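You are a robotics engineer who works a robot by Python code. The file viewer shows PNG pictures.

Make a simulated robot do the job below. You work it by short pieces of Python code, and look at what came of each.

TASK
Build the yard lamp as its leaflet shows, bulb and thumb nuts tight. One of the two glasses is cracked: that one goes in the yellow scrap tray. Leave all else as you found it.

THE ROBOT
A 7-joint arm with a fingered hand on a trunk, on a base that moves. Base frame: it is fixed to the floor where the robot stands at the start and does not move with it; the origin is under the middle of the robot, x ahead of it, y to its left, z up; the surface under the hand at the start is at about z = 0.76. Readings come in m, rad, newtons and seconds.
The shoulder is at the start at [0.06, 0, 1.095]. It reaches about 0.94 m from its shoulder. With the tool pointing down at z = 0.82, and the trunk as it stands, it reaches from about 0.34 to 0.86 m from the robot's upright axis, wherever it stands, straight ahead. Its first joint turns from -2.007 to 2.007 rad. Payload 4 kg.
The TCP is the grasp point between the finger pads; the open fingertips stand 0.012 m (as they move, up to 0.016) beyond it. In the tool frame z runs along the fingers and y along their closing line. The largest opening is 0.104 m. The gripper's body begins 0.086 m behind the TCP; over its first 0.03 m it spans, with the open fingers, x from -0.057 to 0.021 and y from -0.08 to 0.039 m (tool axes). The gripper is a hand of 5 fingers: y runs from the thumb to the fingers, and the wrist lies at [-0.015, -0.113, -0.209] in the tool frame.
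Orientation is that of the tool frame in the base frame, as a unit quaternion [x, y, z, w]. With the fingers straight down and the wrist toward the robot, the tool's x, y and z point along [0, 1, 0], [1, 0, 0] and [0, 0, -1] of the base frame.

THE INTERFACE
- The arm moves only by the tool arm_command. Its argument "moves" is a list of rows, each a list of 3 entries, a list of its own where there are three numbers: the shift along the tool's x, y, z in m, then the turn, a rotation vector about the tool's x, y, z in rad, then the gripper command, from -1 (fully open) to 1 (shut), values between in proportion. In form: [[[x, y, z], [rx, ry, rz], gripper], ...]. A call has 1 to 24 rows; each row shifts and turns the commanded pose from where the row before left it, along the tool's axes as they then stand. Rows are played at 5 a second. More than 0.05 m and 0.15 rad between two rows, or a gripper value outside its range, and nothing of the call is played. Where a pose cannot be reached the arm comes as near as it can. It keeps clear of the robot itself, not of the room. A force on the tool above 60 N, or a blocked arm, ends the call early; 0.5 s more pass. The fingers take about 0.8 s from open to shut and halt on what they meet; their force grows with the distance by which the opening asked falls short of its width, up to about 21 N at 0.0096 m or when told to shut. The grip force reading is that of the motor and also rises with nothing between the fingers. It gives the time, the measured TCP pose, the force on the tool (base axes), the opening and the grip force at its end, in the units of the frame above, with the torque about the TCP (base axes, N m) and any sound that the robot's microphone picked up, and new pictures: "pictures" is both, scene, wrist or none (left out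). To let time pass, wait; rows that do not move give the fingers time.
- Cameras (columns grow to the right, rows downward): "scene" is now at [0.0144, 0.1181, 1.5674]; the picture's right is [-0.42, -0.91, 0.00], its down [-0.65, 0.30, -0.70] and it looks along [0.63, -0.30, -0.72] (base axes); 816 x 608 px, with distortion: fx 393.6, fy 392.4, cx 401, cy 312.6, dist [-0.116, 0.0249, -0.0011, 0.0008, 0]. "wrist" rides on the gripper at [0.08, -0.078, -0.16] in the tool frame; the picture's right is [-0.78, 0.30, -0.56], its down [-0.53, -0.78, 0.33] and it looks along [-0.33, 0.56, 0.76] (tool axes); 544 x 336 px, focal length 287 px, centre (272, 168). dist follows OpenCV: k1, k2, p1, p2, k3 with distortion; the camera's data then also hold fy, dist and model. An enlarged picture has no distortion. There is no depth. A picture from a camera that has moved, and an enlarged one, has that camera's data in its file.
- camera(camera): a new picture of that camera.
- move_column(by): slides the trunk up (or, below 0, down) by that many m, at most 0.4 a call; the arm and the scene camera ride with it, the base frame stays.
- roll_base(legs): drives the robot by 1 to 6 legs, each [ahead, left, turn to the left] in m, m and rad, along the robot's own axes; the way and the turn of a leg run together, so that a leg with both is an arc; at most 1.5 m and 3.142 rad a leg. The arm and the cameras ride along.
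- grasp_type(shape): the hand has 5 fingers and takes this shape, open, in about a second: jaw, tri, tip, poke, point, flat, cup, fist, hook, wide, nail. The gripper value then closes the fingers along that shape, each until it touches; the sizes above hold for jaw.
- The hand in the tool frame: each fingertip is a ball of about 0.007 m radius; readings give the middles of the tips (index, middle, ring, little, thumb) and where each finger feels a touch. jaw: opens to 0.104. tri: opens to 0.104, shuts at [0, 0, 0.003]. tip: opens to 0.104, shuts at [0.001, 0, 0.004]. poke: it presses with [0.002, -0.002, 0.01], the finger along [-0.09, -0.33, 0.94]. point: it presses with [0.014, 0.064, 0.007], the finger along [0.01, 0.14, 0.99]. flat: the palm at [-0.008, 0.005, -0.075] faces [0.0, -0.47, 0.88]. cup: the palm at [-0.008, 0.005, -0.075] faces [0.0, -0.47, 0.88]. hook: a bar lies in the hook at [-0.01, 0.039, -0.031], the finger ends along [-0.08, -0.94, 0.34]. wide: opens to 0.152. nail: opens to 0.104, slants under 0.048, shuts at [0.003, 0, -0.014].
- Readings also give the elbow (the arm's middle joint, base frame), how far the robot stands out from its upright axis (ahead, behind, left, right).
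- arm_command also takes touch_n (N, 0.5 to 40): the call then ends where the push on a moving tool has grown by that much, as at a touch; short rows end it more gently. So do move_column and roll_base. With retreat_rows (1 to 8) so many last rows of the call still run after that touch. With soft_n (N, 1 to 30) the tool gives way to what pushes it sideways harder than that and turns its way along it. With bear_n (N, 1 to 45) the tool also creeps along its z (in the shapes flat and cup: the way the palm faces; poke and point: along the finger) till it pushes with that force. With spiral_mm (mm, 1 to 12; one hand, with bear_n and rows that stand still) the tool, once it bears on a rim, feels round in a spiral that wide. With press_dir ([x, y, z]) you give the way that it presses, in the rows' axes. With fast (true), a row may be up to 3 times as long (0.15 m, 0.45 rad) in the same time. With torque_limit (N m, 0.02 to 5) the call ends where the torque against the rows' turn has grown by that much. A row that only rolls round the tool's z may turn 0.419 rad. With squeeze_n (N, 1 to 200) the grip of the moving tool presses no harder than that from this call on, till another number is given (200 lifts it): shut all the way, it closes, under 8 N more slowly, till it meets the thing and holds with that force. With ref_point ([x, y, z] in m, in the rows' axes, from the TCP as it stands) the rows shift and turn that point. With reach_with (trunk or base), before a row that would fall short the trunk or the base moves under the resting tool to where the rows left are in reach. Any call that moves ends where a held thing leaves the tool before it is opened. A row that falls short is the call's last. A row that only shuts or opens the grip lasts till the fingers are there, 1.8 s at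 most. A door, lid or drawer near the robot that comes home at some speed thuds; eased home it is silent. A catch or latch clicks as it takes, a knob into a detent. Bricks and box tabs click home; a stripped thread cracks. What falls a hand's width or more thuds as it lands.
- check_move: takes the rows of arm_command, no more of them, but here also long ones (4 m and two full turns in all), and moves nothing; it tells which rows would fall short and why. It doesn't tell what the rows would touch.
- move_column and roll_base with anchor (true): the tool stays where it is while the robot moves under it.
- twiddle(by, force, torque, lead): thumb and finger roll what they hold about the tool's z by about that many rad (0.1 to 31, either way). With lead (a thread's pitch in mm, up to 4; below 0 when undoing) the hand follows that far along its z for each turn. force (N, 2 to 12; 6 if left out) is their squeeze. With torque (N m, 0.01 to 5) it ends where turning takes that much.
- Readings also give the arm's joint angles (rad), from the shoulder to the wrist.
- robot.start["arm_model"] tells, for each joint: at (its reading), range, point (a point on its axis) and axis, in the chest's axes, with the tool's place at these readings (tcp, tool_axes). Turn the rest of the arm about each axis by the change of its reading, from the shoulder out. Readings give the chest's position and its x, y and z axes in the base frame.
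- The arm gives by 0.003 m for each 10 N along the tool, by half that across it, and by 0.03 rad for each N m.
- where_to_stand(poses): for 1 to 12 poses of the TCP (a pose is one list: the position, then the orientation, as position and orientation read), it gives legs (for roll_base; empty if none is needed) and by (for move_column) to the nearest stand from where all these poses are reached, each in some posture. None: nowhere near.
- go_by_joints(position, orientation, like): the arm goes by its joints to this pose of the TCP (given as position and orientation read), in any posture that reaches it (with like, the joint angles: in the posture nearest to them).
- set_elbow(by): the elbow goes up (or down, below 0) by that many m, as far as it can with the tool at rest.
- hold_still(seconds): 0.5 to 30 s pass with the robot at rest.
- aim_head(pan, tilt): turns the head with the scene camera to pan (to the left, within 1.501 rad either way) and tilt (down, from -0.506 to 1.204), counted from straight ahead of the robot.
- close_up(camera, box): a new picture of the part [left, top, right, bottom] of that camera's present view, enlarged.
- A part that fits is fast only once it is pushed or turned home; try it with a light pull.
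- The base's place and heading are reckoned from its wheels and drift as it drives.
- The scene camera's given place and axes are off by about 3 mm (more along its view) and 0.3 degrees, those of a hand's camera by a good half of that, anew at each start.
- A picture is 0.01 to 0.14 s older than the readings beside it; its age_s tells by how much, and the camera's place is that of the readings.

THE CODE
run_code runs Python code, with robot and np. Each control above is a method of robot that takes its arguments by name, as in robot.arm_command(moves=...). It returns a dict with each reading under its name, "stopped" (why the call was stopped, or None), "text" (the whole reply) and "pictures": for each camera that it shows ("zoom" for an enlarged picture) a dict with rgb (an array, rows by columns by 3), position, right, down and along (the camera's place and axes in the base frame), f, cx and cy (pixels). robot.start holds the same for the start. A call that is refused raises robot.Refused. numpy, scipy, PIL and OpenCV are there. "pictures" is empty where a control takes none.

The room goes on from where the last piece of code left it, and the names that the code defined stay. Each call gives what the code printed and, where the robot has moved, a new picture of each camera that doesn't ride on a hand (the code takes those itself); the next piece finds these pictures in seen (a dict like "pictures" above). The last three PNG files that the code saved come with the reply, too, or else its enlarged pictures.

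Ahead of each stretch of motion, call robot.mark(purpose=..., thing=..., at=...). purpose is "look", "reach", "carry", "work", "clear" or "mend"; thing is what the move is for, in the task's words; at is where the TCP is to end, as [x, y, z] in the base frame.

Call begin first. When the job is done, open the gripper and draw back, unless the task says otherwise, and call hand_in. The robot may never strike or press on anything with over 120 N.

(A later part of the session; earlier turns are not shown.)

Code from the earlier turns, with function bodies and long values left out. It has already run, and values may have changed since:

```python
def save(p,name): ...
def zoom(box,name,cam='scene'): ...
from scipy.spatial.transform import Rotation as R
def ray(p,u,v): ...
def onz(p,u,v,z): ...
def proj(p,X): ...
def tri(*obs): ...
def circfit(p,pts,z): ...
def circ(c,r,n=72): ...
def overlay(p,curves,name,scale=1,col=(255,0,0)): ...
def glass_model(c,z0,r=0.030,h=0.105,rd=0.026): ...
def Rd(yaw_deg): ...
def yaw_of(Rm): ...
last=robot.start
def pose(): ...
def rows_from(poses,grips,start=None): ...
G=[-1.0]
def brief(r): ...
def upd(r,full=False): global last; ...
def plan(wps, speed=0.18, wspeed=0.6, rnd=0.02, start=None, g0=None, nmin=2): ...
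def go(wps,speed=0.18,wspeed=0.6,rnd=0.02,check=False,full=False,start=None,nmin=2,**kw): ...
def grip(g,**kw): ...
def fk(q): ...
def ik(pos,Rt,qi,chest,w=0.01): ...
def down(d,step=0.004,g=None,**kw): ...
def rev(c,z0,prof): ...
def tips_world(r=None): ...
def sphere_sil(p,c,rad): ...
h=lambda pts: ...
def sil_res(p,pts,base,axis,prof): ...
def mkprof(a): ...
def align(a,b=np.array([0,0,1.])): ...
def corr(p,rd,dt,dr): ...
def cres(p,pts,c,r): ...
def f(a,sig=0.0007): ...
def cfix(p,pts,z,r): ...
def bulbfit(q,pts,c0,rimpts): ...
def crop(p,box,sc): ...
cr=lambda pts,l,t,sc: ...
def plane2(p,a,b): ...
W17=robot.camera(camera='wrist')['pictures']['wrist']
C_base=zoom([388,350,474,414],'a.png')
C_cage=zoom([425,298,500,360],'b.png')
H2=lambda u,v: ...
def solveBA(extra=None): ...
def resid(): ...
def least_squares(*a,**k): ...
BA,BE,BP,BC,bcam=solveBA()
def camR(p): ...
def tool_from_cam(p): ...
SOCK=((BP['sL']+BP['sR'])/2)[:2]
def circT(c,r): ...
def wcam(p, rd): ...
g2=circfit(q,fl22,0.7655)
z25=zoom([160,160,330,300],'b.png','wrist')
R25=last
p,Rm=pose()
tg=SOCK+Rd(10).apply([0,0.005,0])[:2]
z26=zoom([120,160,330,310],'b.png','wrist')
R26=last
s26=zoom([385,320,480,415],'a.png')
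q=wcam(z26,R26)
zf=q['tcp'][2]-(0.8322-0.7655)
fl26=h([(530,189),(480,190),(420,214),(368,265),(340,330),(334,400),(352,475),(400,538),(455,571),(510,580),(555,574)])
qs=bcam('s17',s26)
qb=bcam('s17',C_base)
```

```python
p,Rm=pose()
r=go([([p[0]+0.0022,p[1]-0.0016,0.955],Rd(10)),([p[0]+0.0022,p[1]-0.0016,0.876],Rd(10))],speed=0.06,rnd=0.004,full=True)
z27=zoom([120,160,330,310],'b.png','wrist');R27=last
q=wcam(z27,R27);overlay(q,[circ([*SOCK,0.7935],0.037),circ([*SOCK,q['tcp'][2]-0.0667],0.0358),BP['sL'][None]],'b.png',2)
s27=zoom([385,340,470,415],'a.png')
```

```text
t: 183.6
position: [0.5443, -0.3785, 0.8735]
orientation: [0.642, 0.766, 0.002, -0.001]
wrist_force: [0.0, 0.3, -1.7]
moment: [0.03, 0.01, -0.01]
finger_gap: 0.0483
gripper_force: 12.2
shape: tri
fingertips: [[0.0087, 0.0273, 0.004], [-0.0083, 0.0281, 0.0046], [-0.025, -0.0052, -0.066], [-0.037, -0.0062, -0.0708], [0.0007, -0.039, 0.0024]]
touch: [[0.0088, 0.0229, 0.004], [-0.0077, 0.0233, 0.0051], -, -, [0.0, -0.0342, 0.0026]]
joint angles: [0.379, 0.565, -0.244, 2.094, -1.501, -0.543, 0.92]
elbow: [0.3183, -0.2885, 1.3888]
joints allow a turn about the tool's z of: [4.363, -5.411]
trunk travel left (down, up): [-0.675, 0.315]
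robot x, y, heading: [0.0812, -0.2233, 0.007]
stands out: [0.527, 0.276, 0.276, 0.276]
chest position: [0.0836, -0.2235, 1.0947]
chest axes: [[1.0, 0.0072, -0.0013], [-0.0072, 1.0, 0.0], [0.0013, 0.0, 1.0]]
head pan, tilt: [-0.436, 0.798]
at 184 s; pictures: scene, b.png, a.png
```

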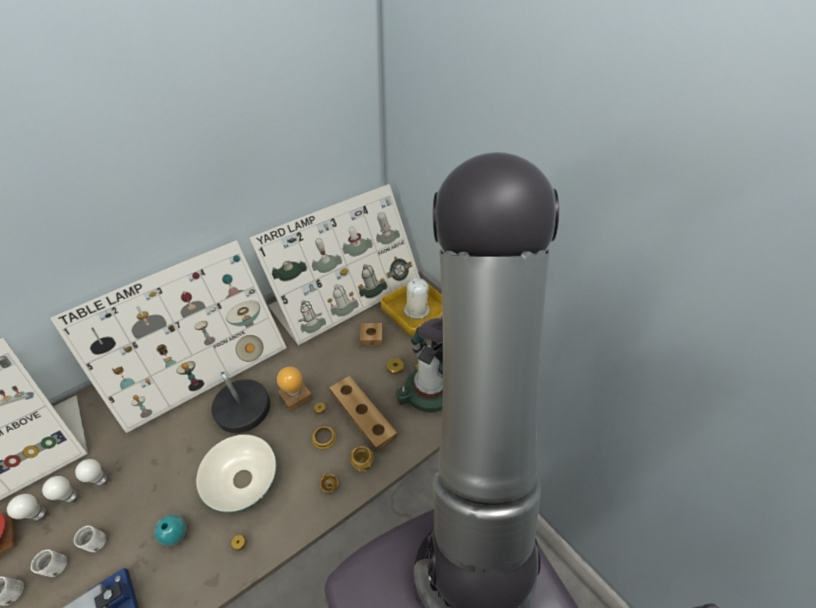

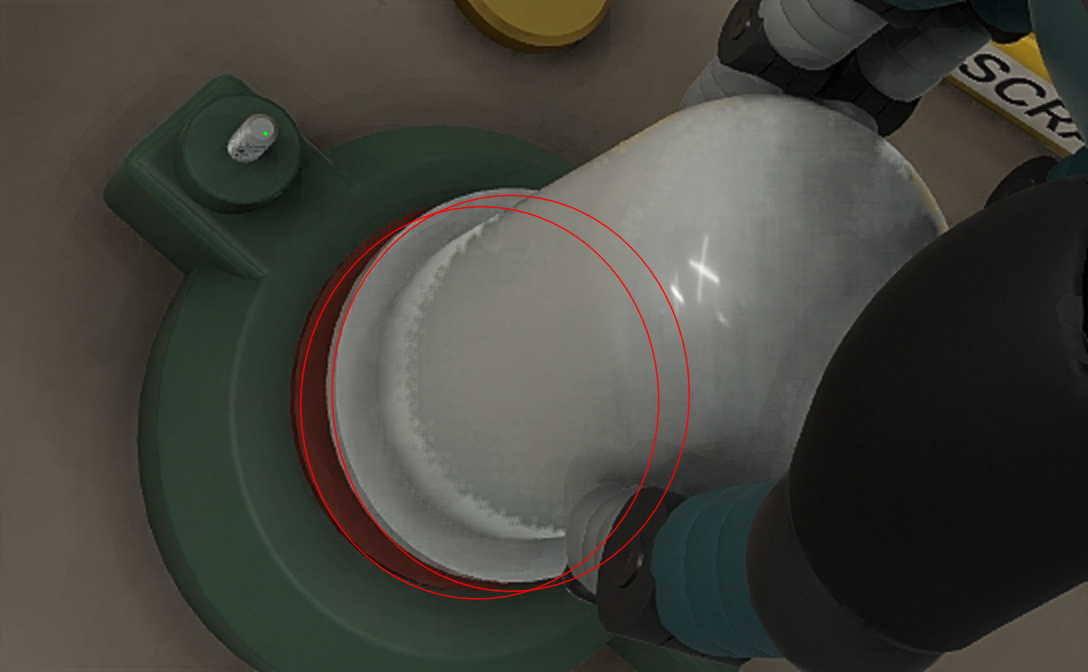

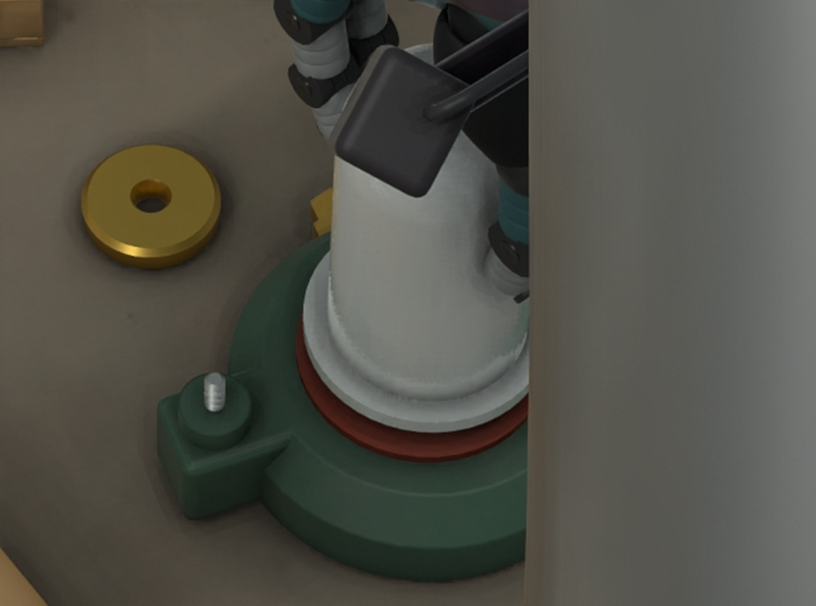

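```python
q=wcam(z27,R27);zf=q['tcp'][2]-0.0667
fl27=h([(535,189),(480,190),(420,214),(368,265),(340,330),(334,400),(352,475),(400,538),(455,571),(510,581),(555,577)])
cf=circfit(q,fl27,zf);print('flange',cf)
st=onz(q,*H2(261,130),0.812);print('stud',st,st-BP['sL'])
cr27=h([(231,400),(237,335),(255,285),(243,480),(285,562),(350,622),(430,652)])
print('crease',[cfix(q,cr27,0.79,0.048),circfit(q,cr27,0.79)])
print('ring',cfix(q,h([(294,400),(305,320),(340,258),(385,226),(305,470),(345,540),(410,583),(470,593)]),0.7935,0.0373))
qs=bcam('s17',s27)
print('scene flange',cfix(qs,[(329,252),(310,280),(304,315),(315,360),(350,402),(400,422),(440,425),(490,413),(525,388)],zf,0.0358),'ring',cfix(qs,[(296,345),(303,390),(335,430),(390,455),(440,458),(490,445),(522,423)],0.7935,0.0373),onz(qs,215,379,0.812))
```

```text
flange (array([ 0.5391, -0.3777,  0.0359]), np.float64(0.0001768457307015428))
stud [ 0.5422 -0.3119  0.812 ] [-0.0001  0.0008  0.0001]
crease [(array([ 0.5393, -0.3768]), np.float64(0.0004181563244071429)), (array([ 0.5411, -0.3777,  0.0497]), np.float64(0.00014825975708296357))]
ring (array([ 0.538 , -0.3765]), np.float64(0.0005720615557730652))
scene flange (array([ 0.538 , -0.3777]), np.float64(0.0005560477111840045)) ring (array([ 0.5377, -0.3768]), np.float64(0.0007590579042380599)) [ 0.5423 -0.3125  0.812 ]
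at 184 s; pictures: none, as the robot has not moved
```

```python
def line(vs,g=None,**kw):
    p,Rm=pose()
    rows=[[[float(a) for a in Rm.inv().apply(v)],[0,0,0],G[0] if g is None else g] for v in vs]
    r=robot.arm_command(moves=rows,**kw)
    if g is not None: G[0]=g
    return upd(r,True)
r=line([[-0.0009,-0.0002,-0.002]]+[[0,0,-0.0025]]*6,touch_n=3)
z28=zoom([120,160,330,310],'b.png','wrist');R28=last
q=wcam(z28,R28);overlay(q,[circ([*SOCK,0.7935],0.037),circ([*SOCK,0.7985],0.0358),BP['sL'][None]],'b.png',2)
s28=zoom([385,340,470,415],'a.png')
```

```text
t: 185.2
position: [0.5428, -0.379, 0.8662]
orientation: [0.642, 0.766, 0.002, 0.0]
wrist_force: [-0.7, -0.6, 0.1]
moment: [-0.03, -0.03, -0.01]
finger_gap: 0.0485
gripper_force: 12.7
shape: tri
fingertips: [[0.0087, 0.0273, 0.004], [-0.0084, 0.0277, 0.0043], [-0.025, -0.0052, -0.066], [-0.037, -0.0062, -0.0708], [0.0001, -0.039, 0.0029]]
touch: [[0.0077, 0.0217, 0.0031], [-0.0073, 0.0229, 0.0041], -, -, [-0.0008, -0.0345, 0.003]]
joint angles: [0.384, 0.59, -0.241, 2.094, -1.461, -0.546, 0.874]
elbow: [0.3218, -0.2922, 1.3867]
joints allow a turn about the tool's z of: [4.363, -5.411]
trunk travel left (down, up): [-0.675, 0.315]
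robot x, y, heading: [0.0812, -0.2233, 0.007]
stands out: [0.526, 0.276, 0.276, 0.276]
chest position: [0.0835, -0.2235, 1.0946]
chest axes: [[1.0, 0.0071, -0.0012], [-0.0071, 1.0, 0.0], [0.0012, 0.0, 1.0]]
head pan, tilt: [-0.436, 0.798]
stopped in row 6: the force on the tool changed by as much as was asked; the commanded pose now lies on the row's line, as far along as the tool got
at 185 s; pictures: scene, b.png, a.png
```

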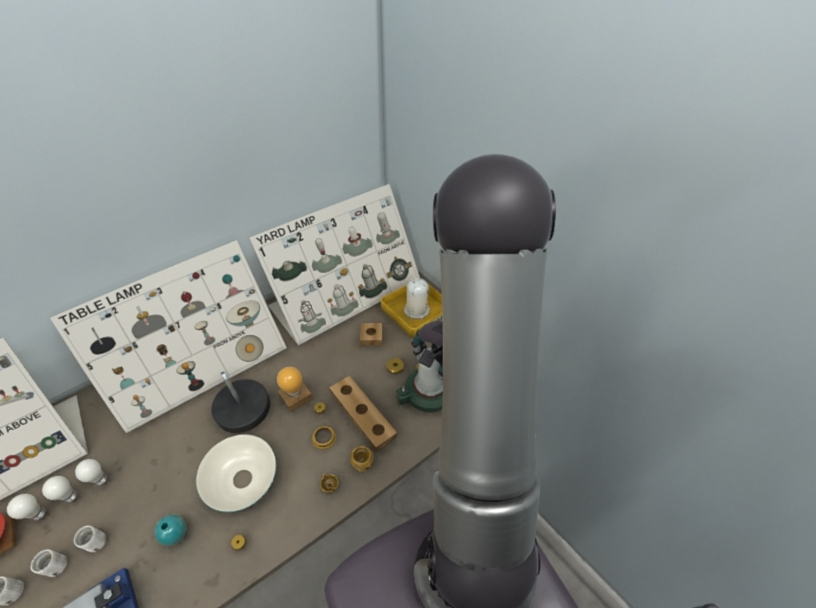

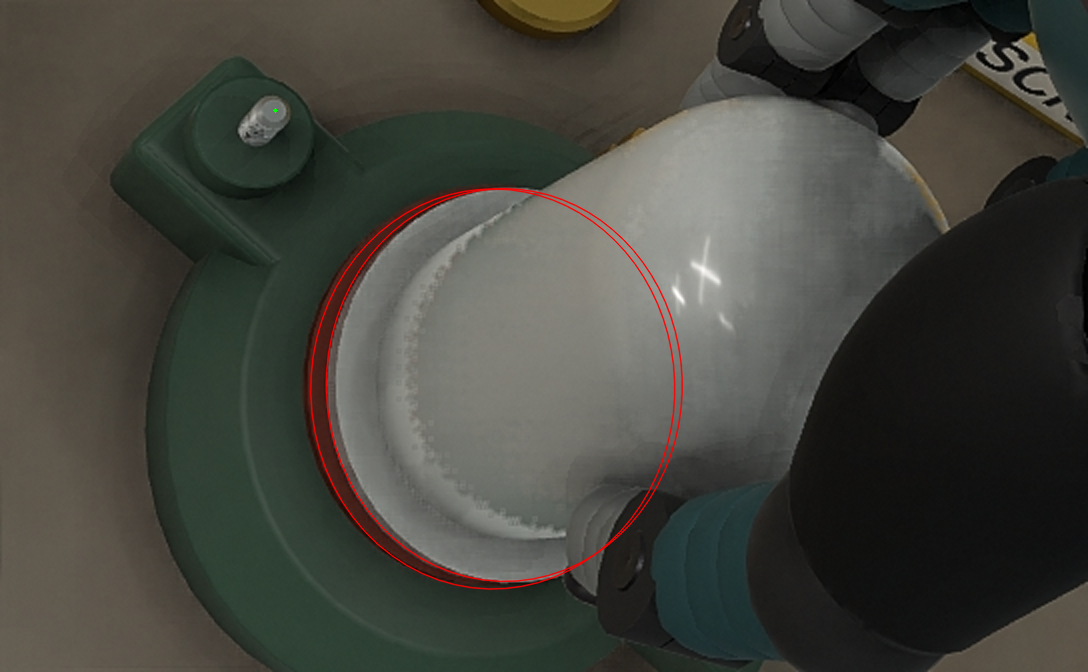

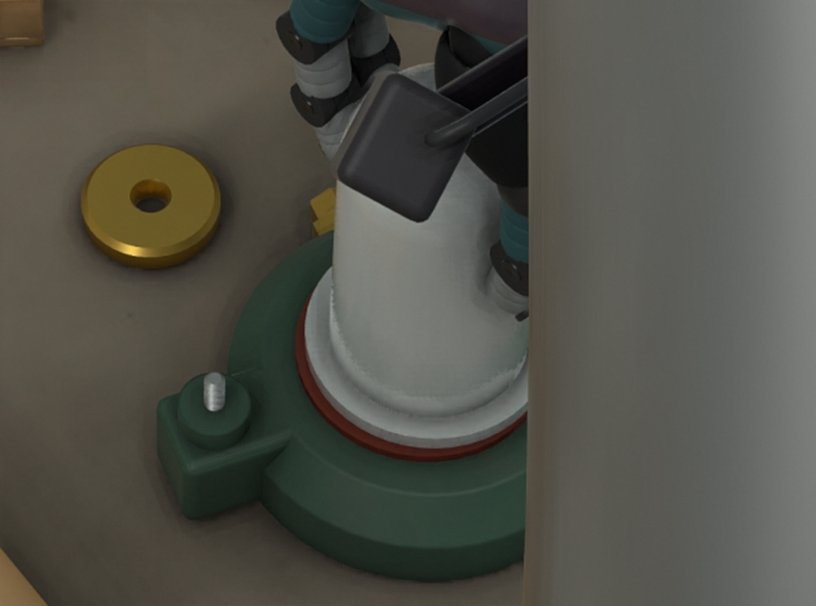

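```python
CC=((BP['hL']+BP['hR'])/2);print(CC,np.degrees(np.arctan2(*(BP['hL']-BP['hR'])[[1,0]])),np.degrees(np.arctan2(*(BP['sL']-BP['sR'])[[1,0]])))
qc=bcam('s17',C_cage)
def cage_model(c,z0,yaw,Ht=0.124,Hb=0.107,hz=0.080):
    cs=[circ([0,0,0.0025],0.0425),circ([0,0,0.0025],0.030),circ([0.0657,0,0.0025],0.0038),circ([-0.0657,0,0.0025],0.0038),circ([0,0,Ht],0.0105),circ([0,0,Ht-0.0015],0.012),circ([0,0,Hb],0.012),circ([0,0,hz],0.0365)]
    for sgn in (1,-1): cs.append(np.array([[sgn*0.041,0.0106,0.0025],[sgn*0.078,0.0106,0.0025],[sgn*0.078,-0.0106,0.0025],[sgn*0.041,-0.0106,0.0025]]))
    Rz=R.from_euler('z',yaw,degrees=True) if np.isscalar(yaw) else yaw
    return [Rz.apply(k)+[c[0],c[1],z0] for k in cs]
overlay(qc,cage_model(CC,0.7605,103.3),'a.png')
overlay(bcam('w17',W17),cage_model(CC,0.7605,103.3),'b.png',2)
```

```text
[ 0.6505 -0.5142  0.763 ] 103.29410026735825 86.01424592467627
at 185 s; pictures: a.png, b.png
```

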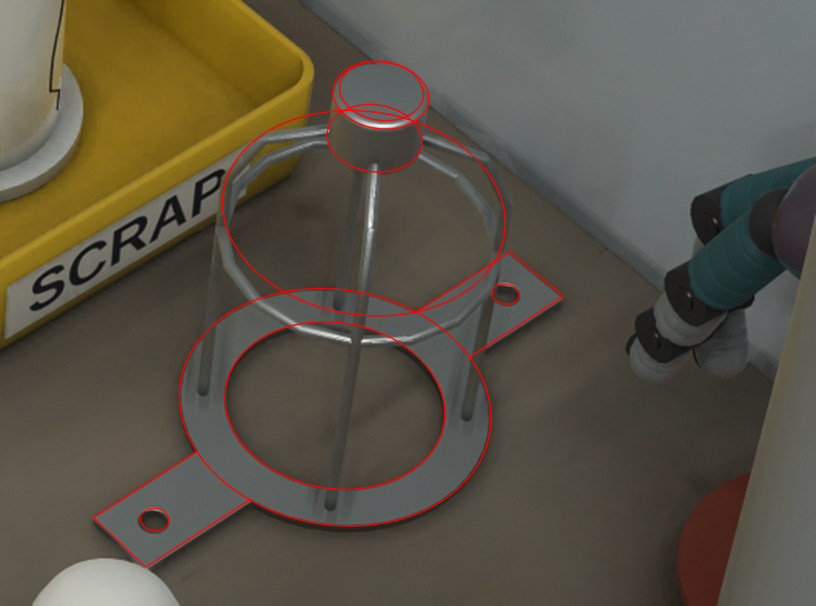

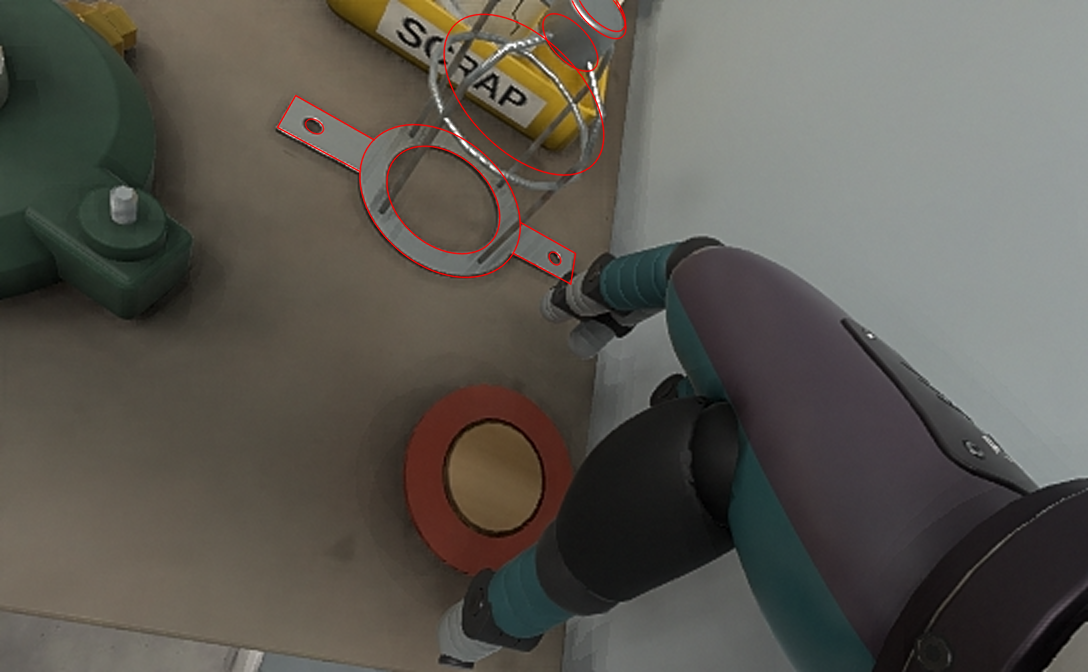

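```python
robot.mark(purpose='clear',thing='good glass',at=[0.543,-0.379,0.935])
r=grip(-0.7)
p,Rm=pose()
robot.mark(purpose='reach',thing='cage',at=[CC[0],CC[1],0.8805])
c=CC[:2]+Rd(13.3).apply([0,0.001,0])[:2]
r=go([([p[0]-0.002,p[1],0.94],Rd(10),-0.7),([c[0]-0.015,c[1]+0.02,0.935],Rd(13.3),-0.1),([c[0],c[1],0.903],Rd(13.3),0.1)],speed=0.15,rnd=0.012,full=True)
z29=zoom([130,150,330,310],'b.png','wrist');R29=last
q=wcam(z29,R29);overlay(q,cage_model(CC,0.7605,103.3,0.123,0.107,0.068),'b.png',2)
s29=zoom([388,340,474,414],'a.png')
```

```text
t: 186.7
position: [0.5426, -0.3788, 0.8664]
orientation: [0.642, 0.766, 0.001, 0.0]
wrist_force: [-0.2, 0.1, 0.1]
mean force: [0.11, -0.03, -0.22]
moment: [0.01, 0.01, 0.0]
finger_gap: 0.0898
gripper_force: 0.0
shape: tri
fingertips: [[0.0089, 0.0515, 0.005], [-0.0072, 0.0521, 0.004], [-0.0248, -0.0068, -0.0558], [-0.0363, -0.0088, -0.0619], [0.0005, -0.0535, 0.0034]]
joint angles: [0.384, 0.588, -0.241, 2.094, -1.463, -0.546, 0.874]
elbow: [0.3218, -0.2922, 1.3867]
joints allow a turn about the tool's z of: [4.363, -5.411]
trunk travel left (down, up): [-0.675, 0.315]
robot x, y, heading: [0.0812, -0.2233, 0.007]
stands out: [0.537, 0.276, 0.276, 0.276]
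chest position: [0.0835, -0.2234, 1.0947]
chest axes: [[1.0, 0.0072, -0.0012], [-0.0072, 1.0, 0.0], [0.0012, 0.0, 1.0]]
head pan, tilt: [-0.436, 0.798]
t: 189.7
position: [0.6532, -0.5138, 0.9037]
orientation: [0.621, 0.784, 0.0, -0.001]
wrist_force: [0.3, 0.4, 0.0]
moment: [0.0, 0.0, 0.01]
finger_gap: 0.0459
gripper_force: 0.1
shape: tri
fingertips: [[0.0088, 0.0305, 0.0051], [-0.0092, 0.0296, 0.0035], [-0.0248, -0.0068, -0.0558], [-0.0361, -0.0091, -0.0622], [0.0001, -0.0326, 0.0027]]
joint angles: [0.454, 0.843, -0.372, 1.452, -1.941, -0.82, 1.419]
elbow: [0.377, -0.3355, 1.3277]
joints allow a turn about the tool's z of: [1.222, -1.745]
trunk travel left (down, up): [-0.675, 0.315]
robot x, y, heading: [0.0812, -0.2233, 0.007]
stands out: [0.637, 0.276, 0.276, 0.384]
chest position: [0.0835, -0.2216, 1.0954]
chest axes: [[1.0, 0.0072, -0.0016], [-0.0072, 1.0, 0.0004], [0.0016, -0.0004, 1.0]]
head pan, tilt: [-0.436, 0.798]
at 190 s; pictures: scene, b.png, a.png
```

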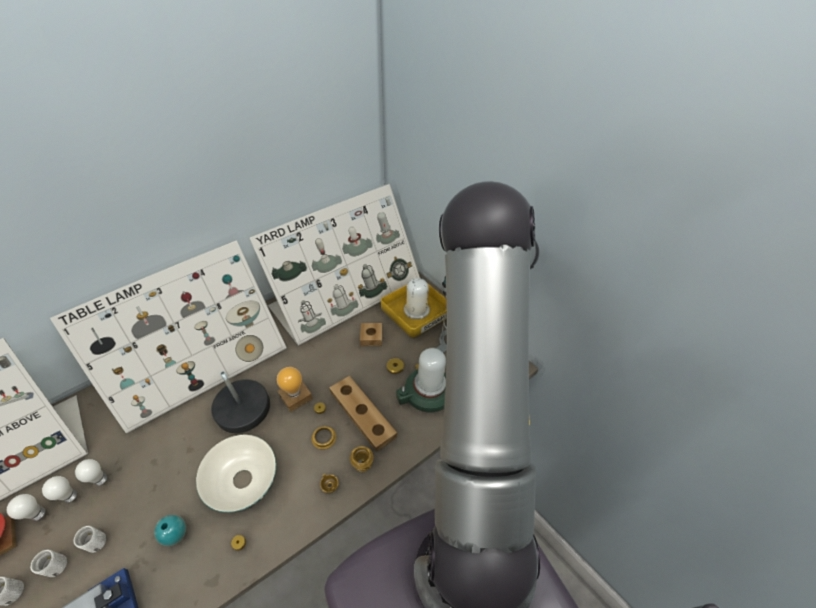

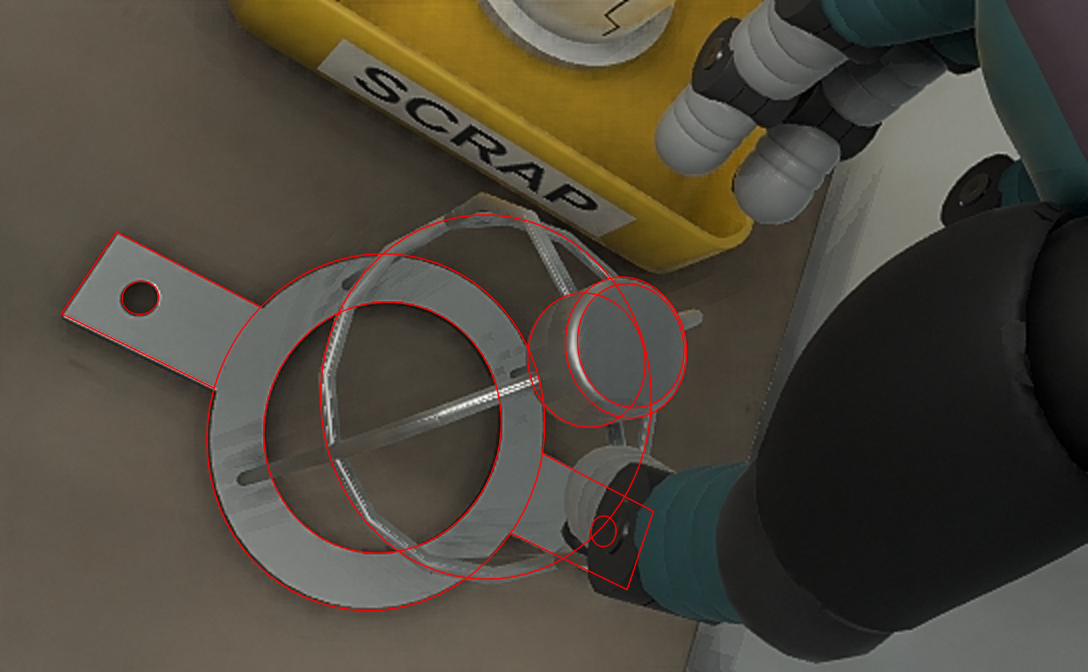

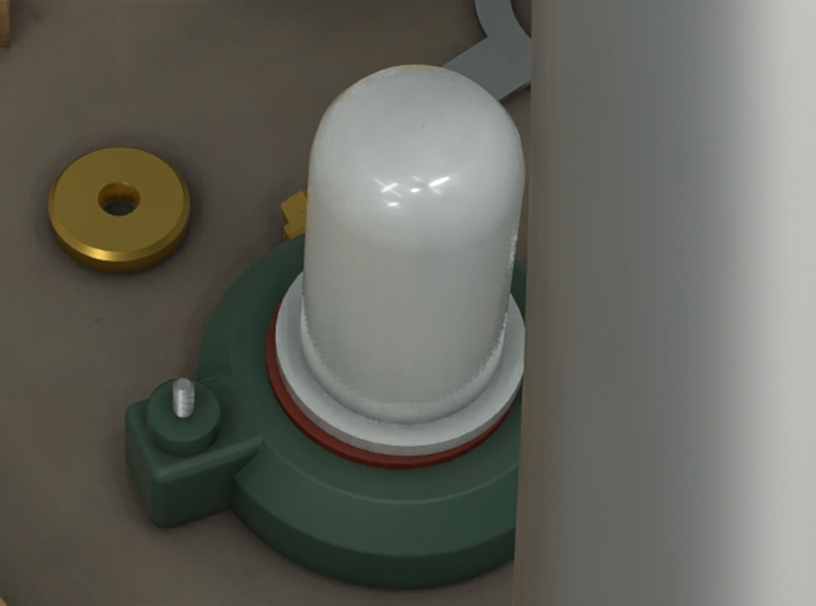

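```python
q=wcam(z29,R29);print(q['tcp'])
c=CC[:2]+(np.array(last['position'])-q['tcp'])[:2]
r=go([([c[0],c[1],0.893],Rd(13.3),0.2),([c[0],c[1],0.8807],Rd(13.3),0.36)],speed=0.04,rnd=0.003,full=True)
r=upd(robot.arm_command(moves=[[[0,0,0],[0,0,0],1.0]]*3,squeeze_n=7),True);G[0]=1.0
z30=zoom([130,150,330,310],'b.png','wrist');R30=last
q=wcam(z30,R30);overlay(q,cage_model(CC,0.7605,103.3,0.123,0.107,0.068),'b.png',2);print(q['tcp'])
```

```text
[ 0.6527 -0.5139  0.903 ]
t: 191.4
position: [0.65, -0.5142, 0.882]
orientation: [0.621, 0.784, 0.0, -0.001]
wrist_force: [-1.2, 0.4, -0.6]
moment: [-0.02, 0.03, 0.01]
finger_gap: 0.0338
gripper_force: 0.1
shape: tri
fingertips: [[0.0087, 0.023, 0.0036], [-0.0089, 0.0233, 0.0042], [-0.0248, -0.0075, -0.0542], [-0.0361, -0.0091, -0.0622], [0.0004, -0.024, 0.0027]]
joint angles: [0.487, 0.871, -0.323, 1.464, -1.923, -0.78, 1.37]
elbow: [0.3816, -0.3455, 1.3171]
joints allow a turn about the tool's z of: [1.222, -1.745]
trunk travel left (down, up): [-0.675, 0.315]
robot x, y, heading: [0.0812, -0.2233, 0.007]
stands out: [0.63, 0.276, 0.276, 0.384]
chest position: [0.0824, -0.2223, 1.0946]
chest axes: [[1.0, 0.0072, -0.0016], [-0.0072, 1.0, 0.0005], [0.0016, -0.0005, 1.0]]
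head pan, tilt: [-0.436, 0.798]
t: 193.2
position: [0.6499, -0.5142, 0.882]
orientation: [0.621, 0.784, 0.0, -0.001]
wrist_force: [-0.5, 0.0, 0.5]
mean force: [-0.01, 0.2, 0.33]
moment: [-0.01, 0.03, 0.03]
finger_gap: 0.0186
gripper_force: 5.0
shape: tri
fingertips: [[0.0086, 0.0139, 0.0036], [-0.0077, 0.0164, 0.0041], [-0.0254, -0.0067, -0.0608], [-0.0362, -0.008, -0.0656], [-0.0006, -0.019, 0.0031]]
touch: [[0.005, 0.0094, 0.0039], [-0.006, 0.0104, 0.0036], -, -, [-0.0006, -0.012, 0.003]]
joint angles: [0.487, 0.871, -0.325, 1.464, -1.923, -0.78, 1.37]
elbow: [0.3816, -0.3455, 1.3171]
joints allow a turn about the tool's z of: [1.222, -1.745]
trunk travel left (down, up): [-0.675, 0.315]
robot x, y, heading: [0.0812, -0.2233, 0.007]
stands out: [0.623, 0.276, 0.276, 0.384]
chest position: [0.0824, -0.2223, 1.0946]
chest axes: [[1.0, 0.0071, -0.0016], [-0.0071, 1.0, 0.0005], [0.0016, -0.0005, 1.0]]
head pan, tilt: [-0.436, 0.798]
[ 0.6497 -0.5135  0.8817]
at 193 s; pictures: scene, b.png
```

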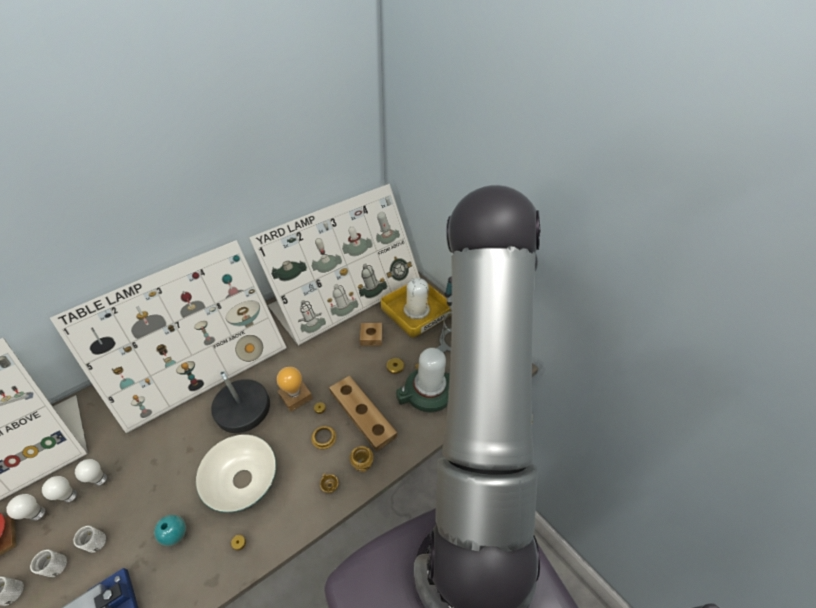

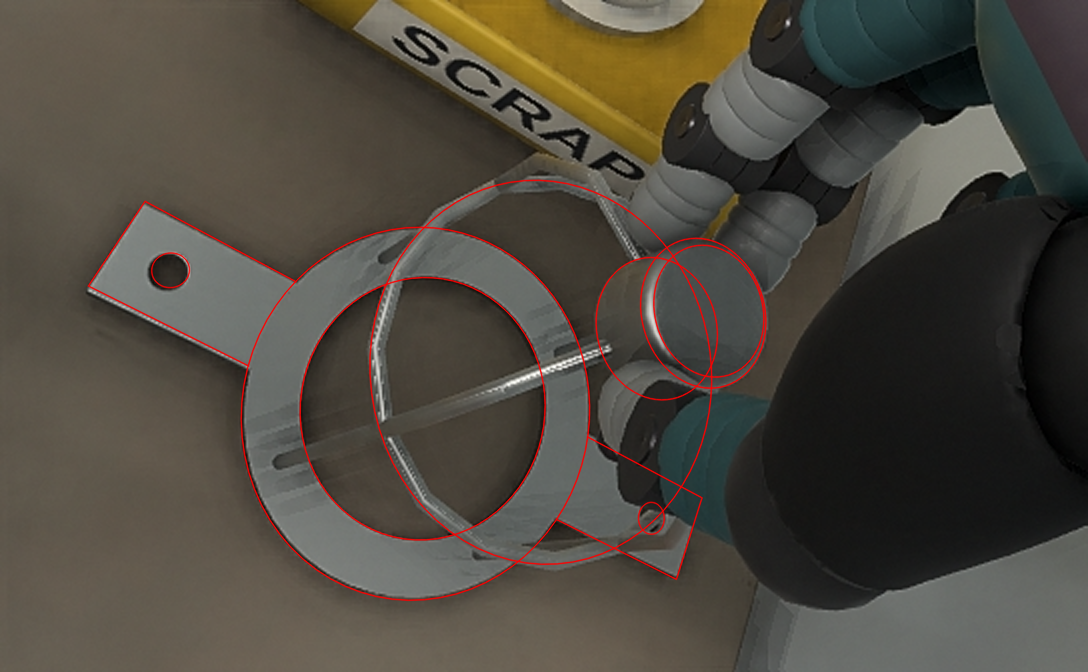

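```python
robot.mark(purpose='carry',thing='cage over the glass onto the studs',at=[SOCK[0],SOCK[1],0.92])
p,Rm=pose()
r=go([([p[0],p[1],0.95],Rd(13.3)),([0.62,-0.478,1.045],Rd(7)),([SOCK[0]+0.008,SOCK[1]-0.01,1.052],Rd(-4)),([SOCK[0],SOCK[1],1.036],Rd(-4))],speed=0.13,rnd=0.015,full=True)
z31=zoom([130,150,330,310],'b.png','wrist');R31=last
q=wcam(z31,R31);print(q['tcp'])
zc0=q['tcp'][2]-(0.8817-0.7605)
overlay(q,cage_model(SOCK,zc0,86,0.123,0.107,0.068)[:4]+[BP['sL'][None],BP['sR'][None]],'b.png',2)
s31=zoom([375,305,490,415],'a.png')
```

```text
t: 196.7
position: [0.5367, -0.3764, 1.0348]
orientation: [0.728, 0.685, 0.001, 0.002]
wrist_force: [-0.4, -0.3, -1.6]
moment: [0.0, 0.0, 0.0]
finger_gap: 0.0172
gripper_force: 7.3
shape: tri
fingertips: [[0.0096, 0.0129, 0.0027], [-0.0088, 0.015, 0.0039], [-0.0256, -0.0052, -0.0657], [-0.0366, -0.005, -0.0711], [0.0002, -0.0172, 0.003]]
touch: [[0.0049, 0.0098, 0.0044], [-0.007, 0.0105, 0.0034], -, -, [-0.0013, -0.0122, 0.0027]]
joint angles: [-0.037, 0.12, -0.609, 2.072, -2.347, -0.503, 2.042]
elbow: [0.1837, -0.2196, 1.4401]
joints allow a turn about the tool's z of: [0.175, -5.585]
trunk travel left (down, up): [-0.675, 0.315]
robot x, y, heading: [0.0812, -0.2233, 0.007]
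stands out: [0.508, 0.276, 0.276, 0.276]
chest position: [0.0818, -0.2211, 1.0945]
chest axes: [[1.0, 0.0072, -0.0009], [-0.0072, 1.0, -0.0002], [0.0009, 0.0003, 1.0]]
head pan, tilt: [-0.436, 0.798]
[ 0.5371 -0.3769  1.0349]
at 197 s; pictures: scene, b.png, a.png
```

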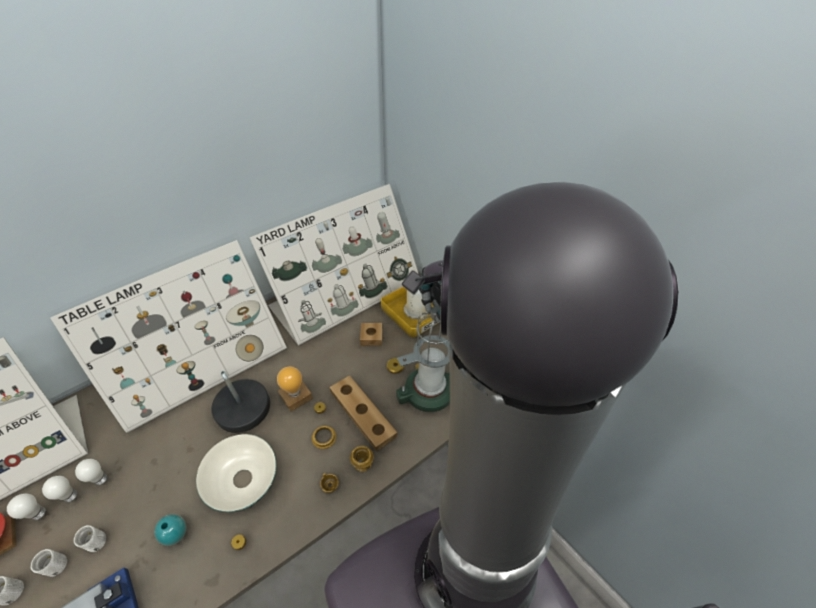

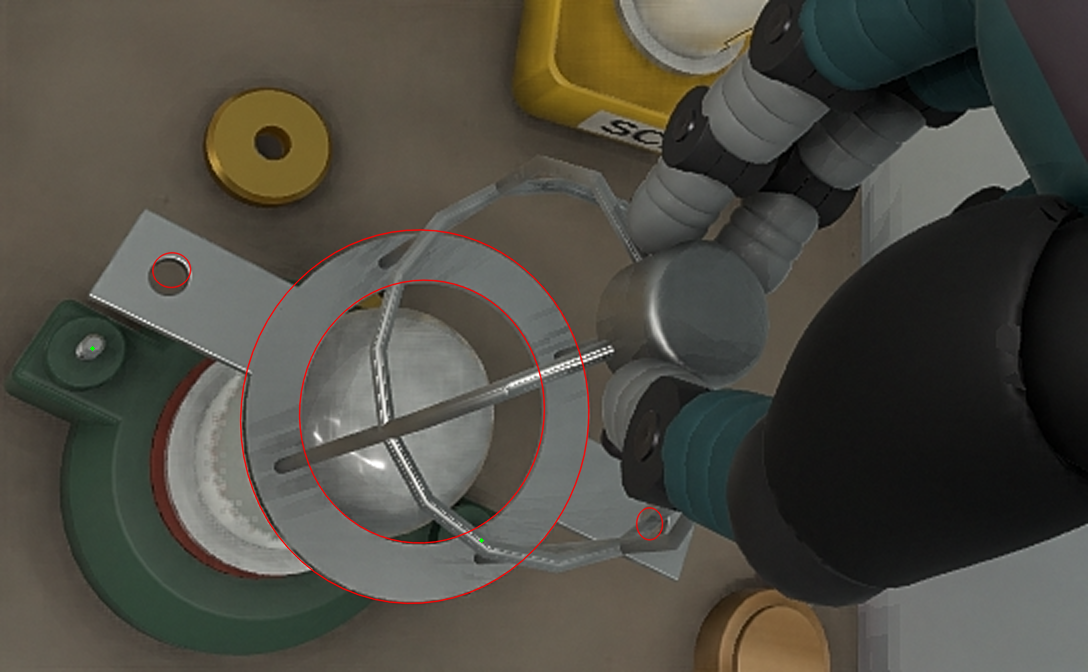

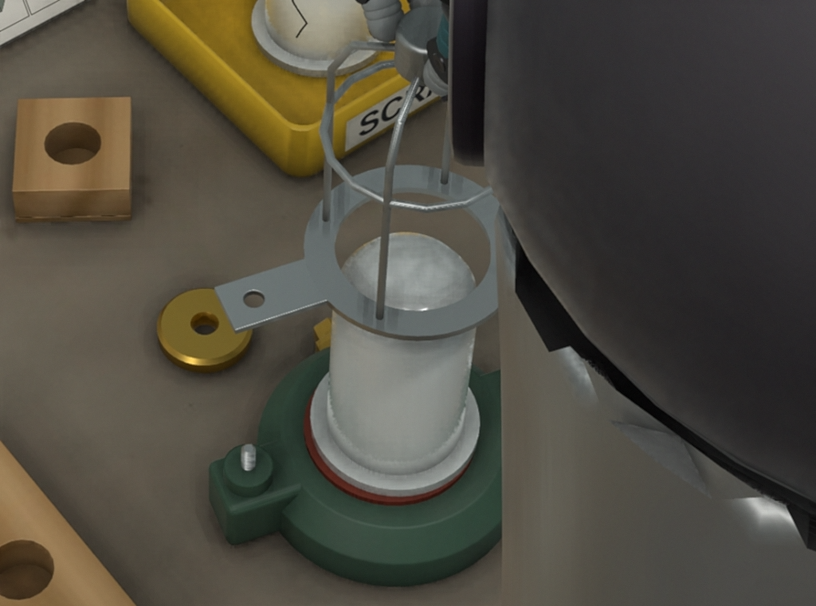

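```python
zL=zoom([120,190,200,255],'a.png','wrist');overlay(zL,[],'a.png',2)
zR=zoom([205,245,285,300],'b.png','wrist');overlay(zR,[],'b.png',2)
```

```text
at 197 s; pictures: a.png, b.png
```

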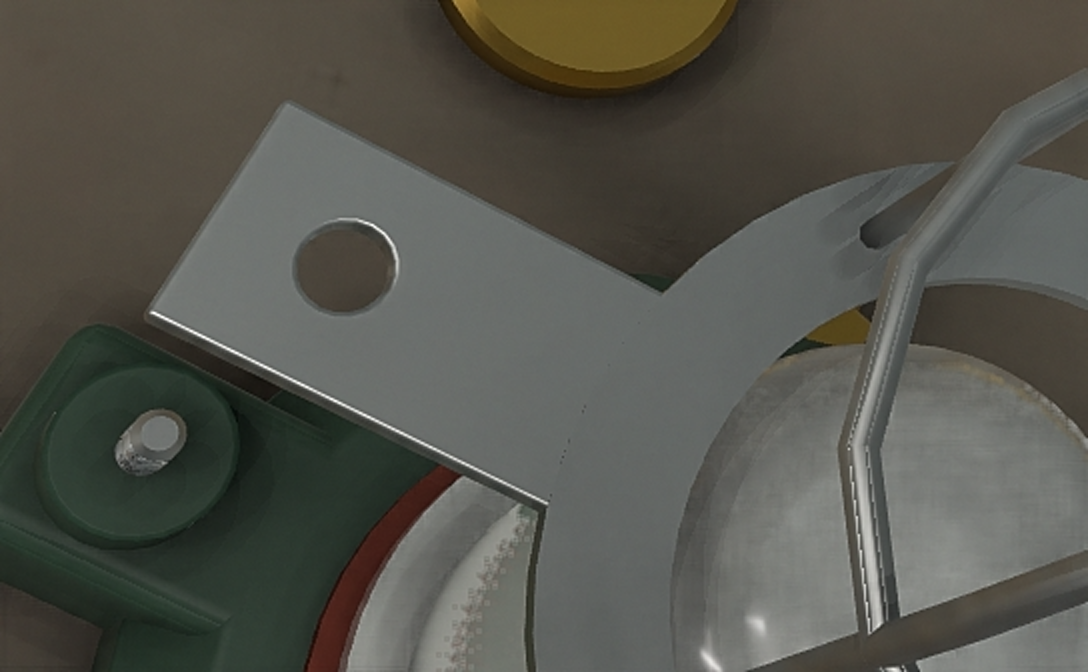

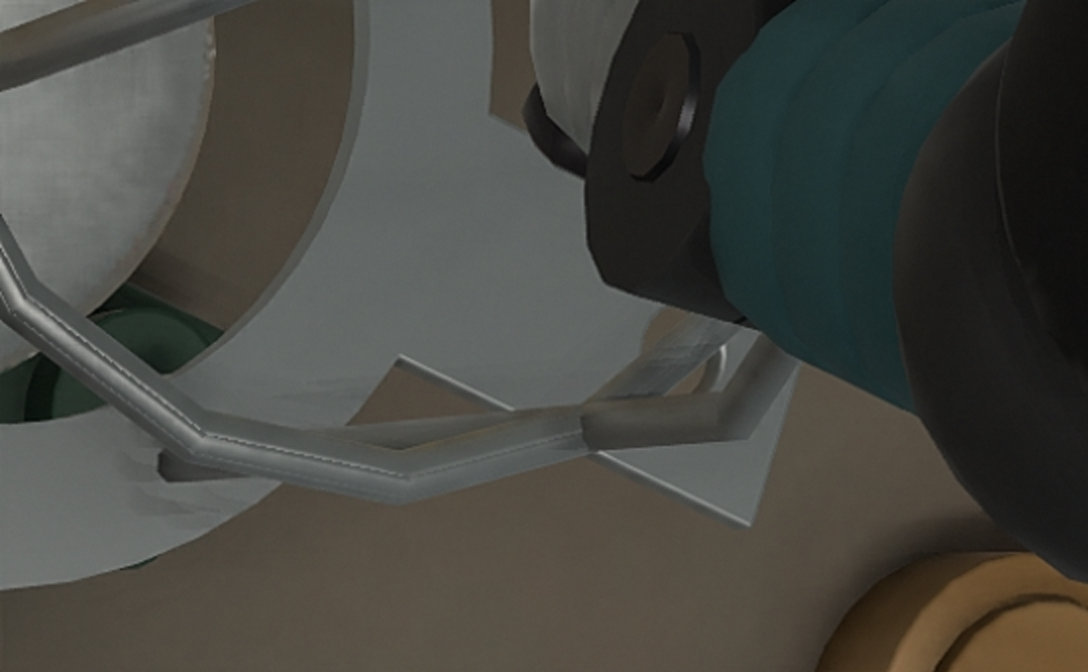

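```python
qL,qR,q=wcam(zL,R31),wcam(zR,R31),wcam(z31,R31)
HS=0.0658
def cagefit(pts,circs,x0):
    def f(a):
        Rm=R.from_rotvec([a[3],a[4],0])*R.from_euler('z',a[5]);t=a[:3];out=[]
        for p,uv,X in pts:
            o,d=ray(p,*uv);out.append(np.cross(t+Rm.apply(X)-o,d))
        for p,uvs,zz,rr in circs:
            for uv in uvs:
                o,d=ray(p,*uv);o2=Rm.inv().apply(o-t);d2=Rm.inv().apply(d);Y=o2+d2*(zz-o2[2])/d2[2];out.append([0.5*(np.linalg.norm(Y[:2])-rr)])
        out.append([(a[2]-x0[2])*0.4])
        return np.concatenate(out)*1000
    s=least_squares(f,x0,x_scale=[.001]*3+[.01]*3);return s.x,np.sqrt((s.fun**2).mean())
pts=[(qL,H2(346,266),[HS,0,0.0025]),(qL,H2(288,101),[0.0782,-0.0106,0.0025]),(qL,H2(149,314),[0.0782,0.0106,0.0025]),(qR,H2(752,524),[-0.0782,0.0106,0.0025]),(qR,H2(401,354),[-0.0411,0.0106,0.0025]),(qL,H2(547,504),[0.0411,0.0106,0.0025]),(qL,H2(663,292),[0.0411,-0.0106,0.0025]),(qR,H2(490,113),[-0.0411,-0.0106,0.0025])]
circs=[(q,h([(302,410),(320,345),(360,299),(430,280),(490,302),(535,360),(545,420),(525,485),(415,541),(360,527),(318,478)]),0.0025,0.030),(q,h([(668,254),(690,245),(730,252),(760,290),(767,330)]),0.1215,0.012)]
cx,e=cagefit(pts,circs[:1],[*SOCK,zc0,0,0,np.radians(86)]);print(cx[:3],np.degrees(cx[3:]),e)
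cx2,e=cagefit(pts+[(q,H2(716,311),[0,0,0.123])],circs[:1],[*SOCK,zc0,0,0,np.radians(86)]);print(cx2[:3],np.degrees(cx2[3:]),e)
print('stud',onz(qL,*H2(160,431),0.812),BP['sL'])
print('flange',cfix(q,h([(166,470),(175,420),(200,378),(215,362),(175,515),(210,555),(255,574),(295,573)]),0.7985,0.0358))
gprof=[(0.02,0.029)]+[(0.084+0.026*np.sin(t),0.003+0.026*np.cos(t)) for t in np.linspace(0,np.pi/2,12)]
dome=h([(345,317),(385,308),(430,315),(470,345),(492,390),(492,430),(478,475),(455,505),(420,530),(390,535)])
s=least_squares(lambda a:1000*sil_res(q,dome,np.array([a[0],a[1],a[2]]),np.array([0,0,1.]),gprof),[*SOCK,0.7935],x_scale=0.001);print('dome',s.x,s.fun.round(2))
qs=bcam('s17',s31)
print('scene flange',cfix(qs,[(311,410),(320,445),(350,475),(400,488),(445,476),(472,450),(479,420),(470,388),(326,377)],0.7985,0.0358),'hole',onz(qs,254,298,zc0+0.0025),'stud',onz(qs,249,450,0.812))
print('hole by wrist',cx[:3]+(R.from_rotvec([cx[3],cx[4],0])*R.from_euler('z',cx[5])).apply([HS,0,0.0025]))
```

```text
[ 0.5378 -0.3794  0.9133] [ 0.4874 -0.1446 87.4219] 0.18162104421406167
[ 0.5379 -0.3794  0.9129] [ 0.0476  0.2295 87.2996] 0.18129023875242944
stud [ 0.5436 -0.3127  0.812 ] [ 0.5423 -0.3127  0.8119]
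flange (array([ 0.5391, -0.3793]), np.float64(0.0004254579676867612))
dome [ 0.5403 -0.3809  0.7921] [-0.17 -0.03  0.26  0.08  0.05 -0.44 -0.06  0.15  0.54 -0.4 ]
scene flange (array([ 0.5391, -0.38  ]), np.float64(0.0006605725933481882)) hole [ 0.5397 -0.3133  0.9162] stud [ 0.5413 -0.3123  0.812 ]
hole by wrist [ 0.5407 -0.3137  0.9163]
at 197 s; pictures: none, as the robot has not moved
```

```python
p,Rm=pose()
Rt=R.from_euler('z',-1.3,degrees=True)*Rm
t=np.array([p[0]+0.0011,p[1]+0.0006,0])
poses=[(t+[0,0,p[2]-0.005],Rt)]+[(t+[0,0,z],Rt) for z in np.linspace(p[2]-0.01,0.940,18)]
r=upd(robot.arm_command(moves=rows_from(poses,[1.0]*len(poses)),touch_n=2.0),True)
z32=zoom([130,150,330,310],'b.png','wrist');R32=last
q=wcam(z32,R32);print(q['tcp'])
overlay(q,[BP['sL'][None],BP['sR'][None]],'b.png',2)
zL=zoom([120,190,200,255],'a.png','wrist');overlay(zL,[],'a.png',2)
s32=zoom([385,335,475,415],'c.png')
```

```text
t: 201.0
position: [0.538, -0.3775, 0.9396]
orientation: [0.738, 0.675, 0.0, 0.001]
wrist_force: [1.2, -0.6, -1.1]
moment: [-0.02, 0.0, -0.02]
finger_gap: 0.0179
gripper_force: 6.6
shape: tri
fingertips: [[0.0096, 0.0129, 0.0027], [-0.0088, 0.015, 0.0039], [-0.0256, -0.0052, -0.0657], [-0.0366, -0.005, -0.0711], [0.0002, -0.0172, 0.003]]
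touch: [[0.0043, 0.0108, 0.0025], [-0.007, 0.0109, 0.0033], -, -, [-0.0011, -0.0109, 0.0027]]
joint angles: [0.202, 0.346, -0.365, 2.166, -1.646, -0.365, 1.356]
elbow: [0.2568, -0.244, 1.4256]
joints allow a turn about the tool's z of: [4.014, -5.585]
trunk travel left (down, up): [-0.675, 0.315]
robot x, y, heading: [0.0812, -0.2233, 0.007]
stands out: [0.51, 0.276, 0.276, 0.276]
chest position: [0.0823, -0.2221, 1.0949]
chest axes: [[1.0, 0.0072, -0.0012], [-0.0072, 1.0, -0.0001], [0.0012, 0.0001, 1.0]]
head pan, tilt: [-0.436, 0.798]
[ 0.5379 -0.3779  0.9397]
at 201 s; pictures: scene, b.png, a.png, c.png
```

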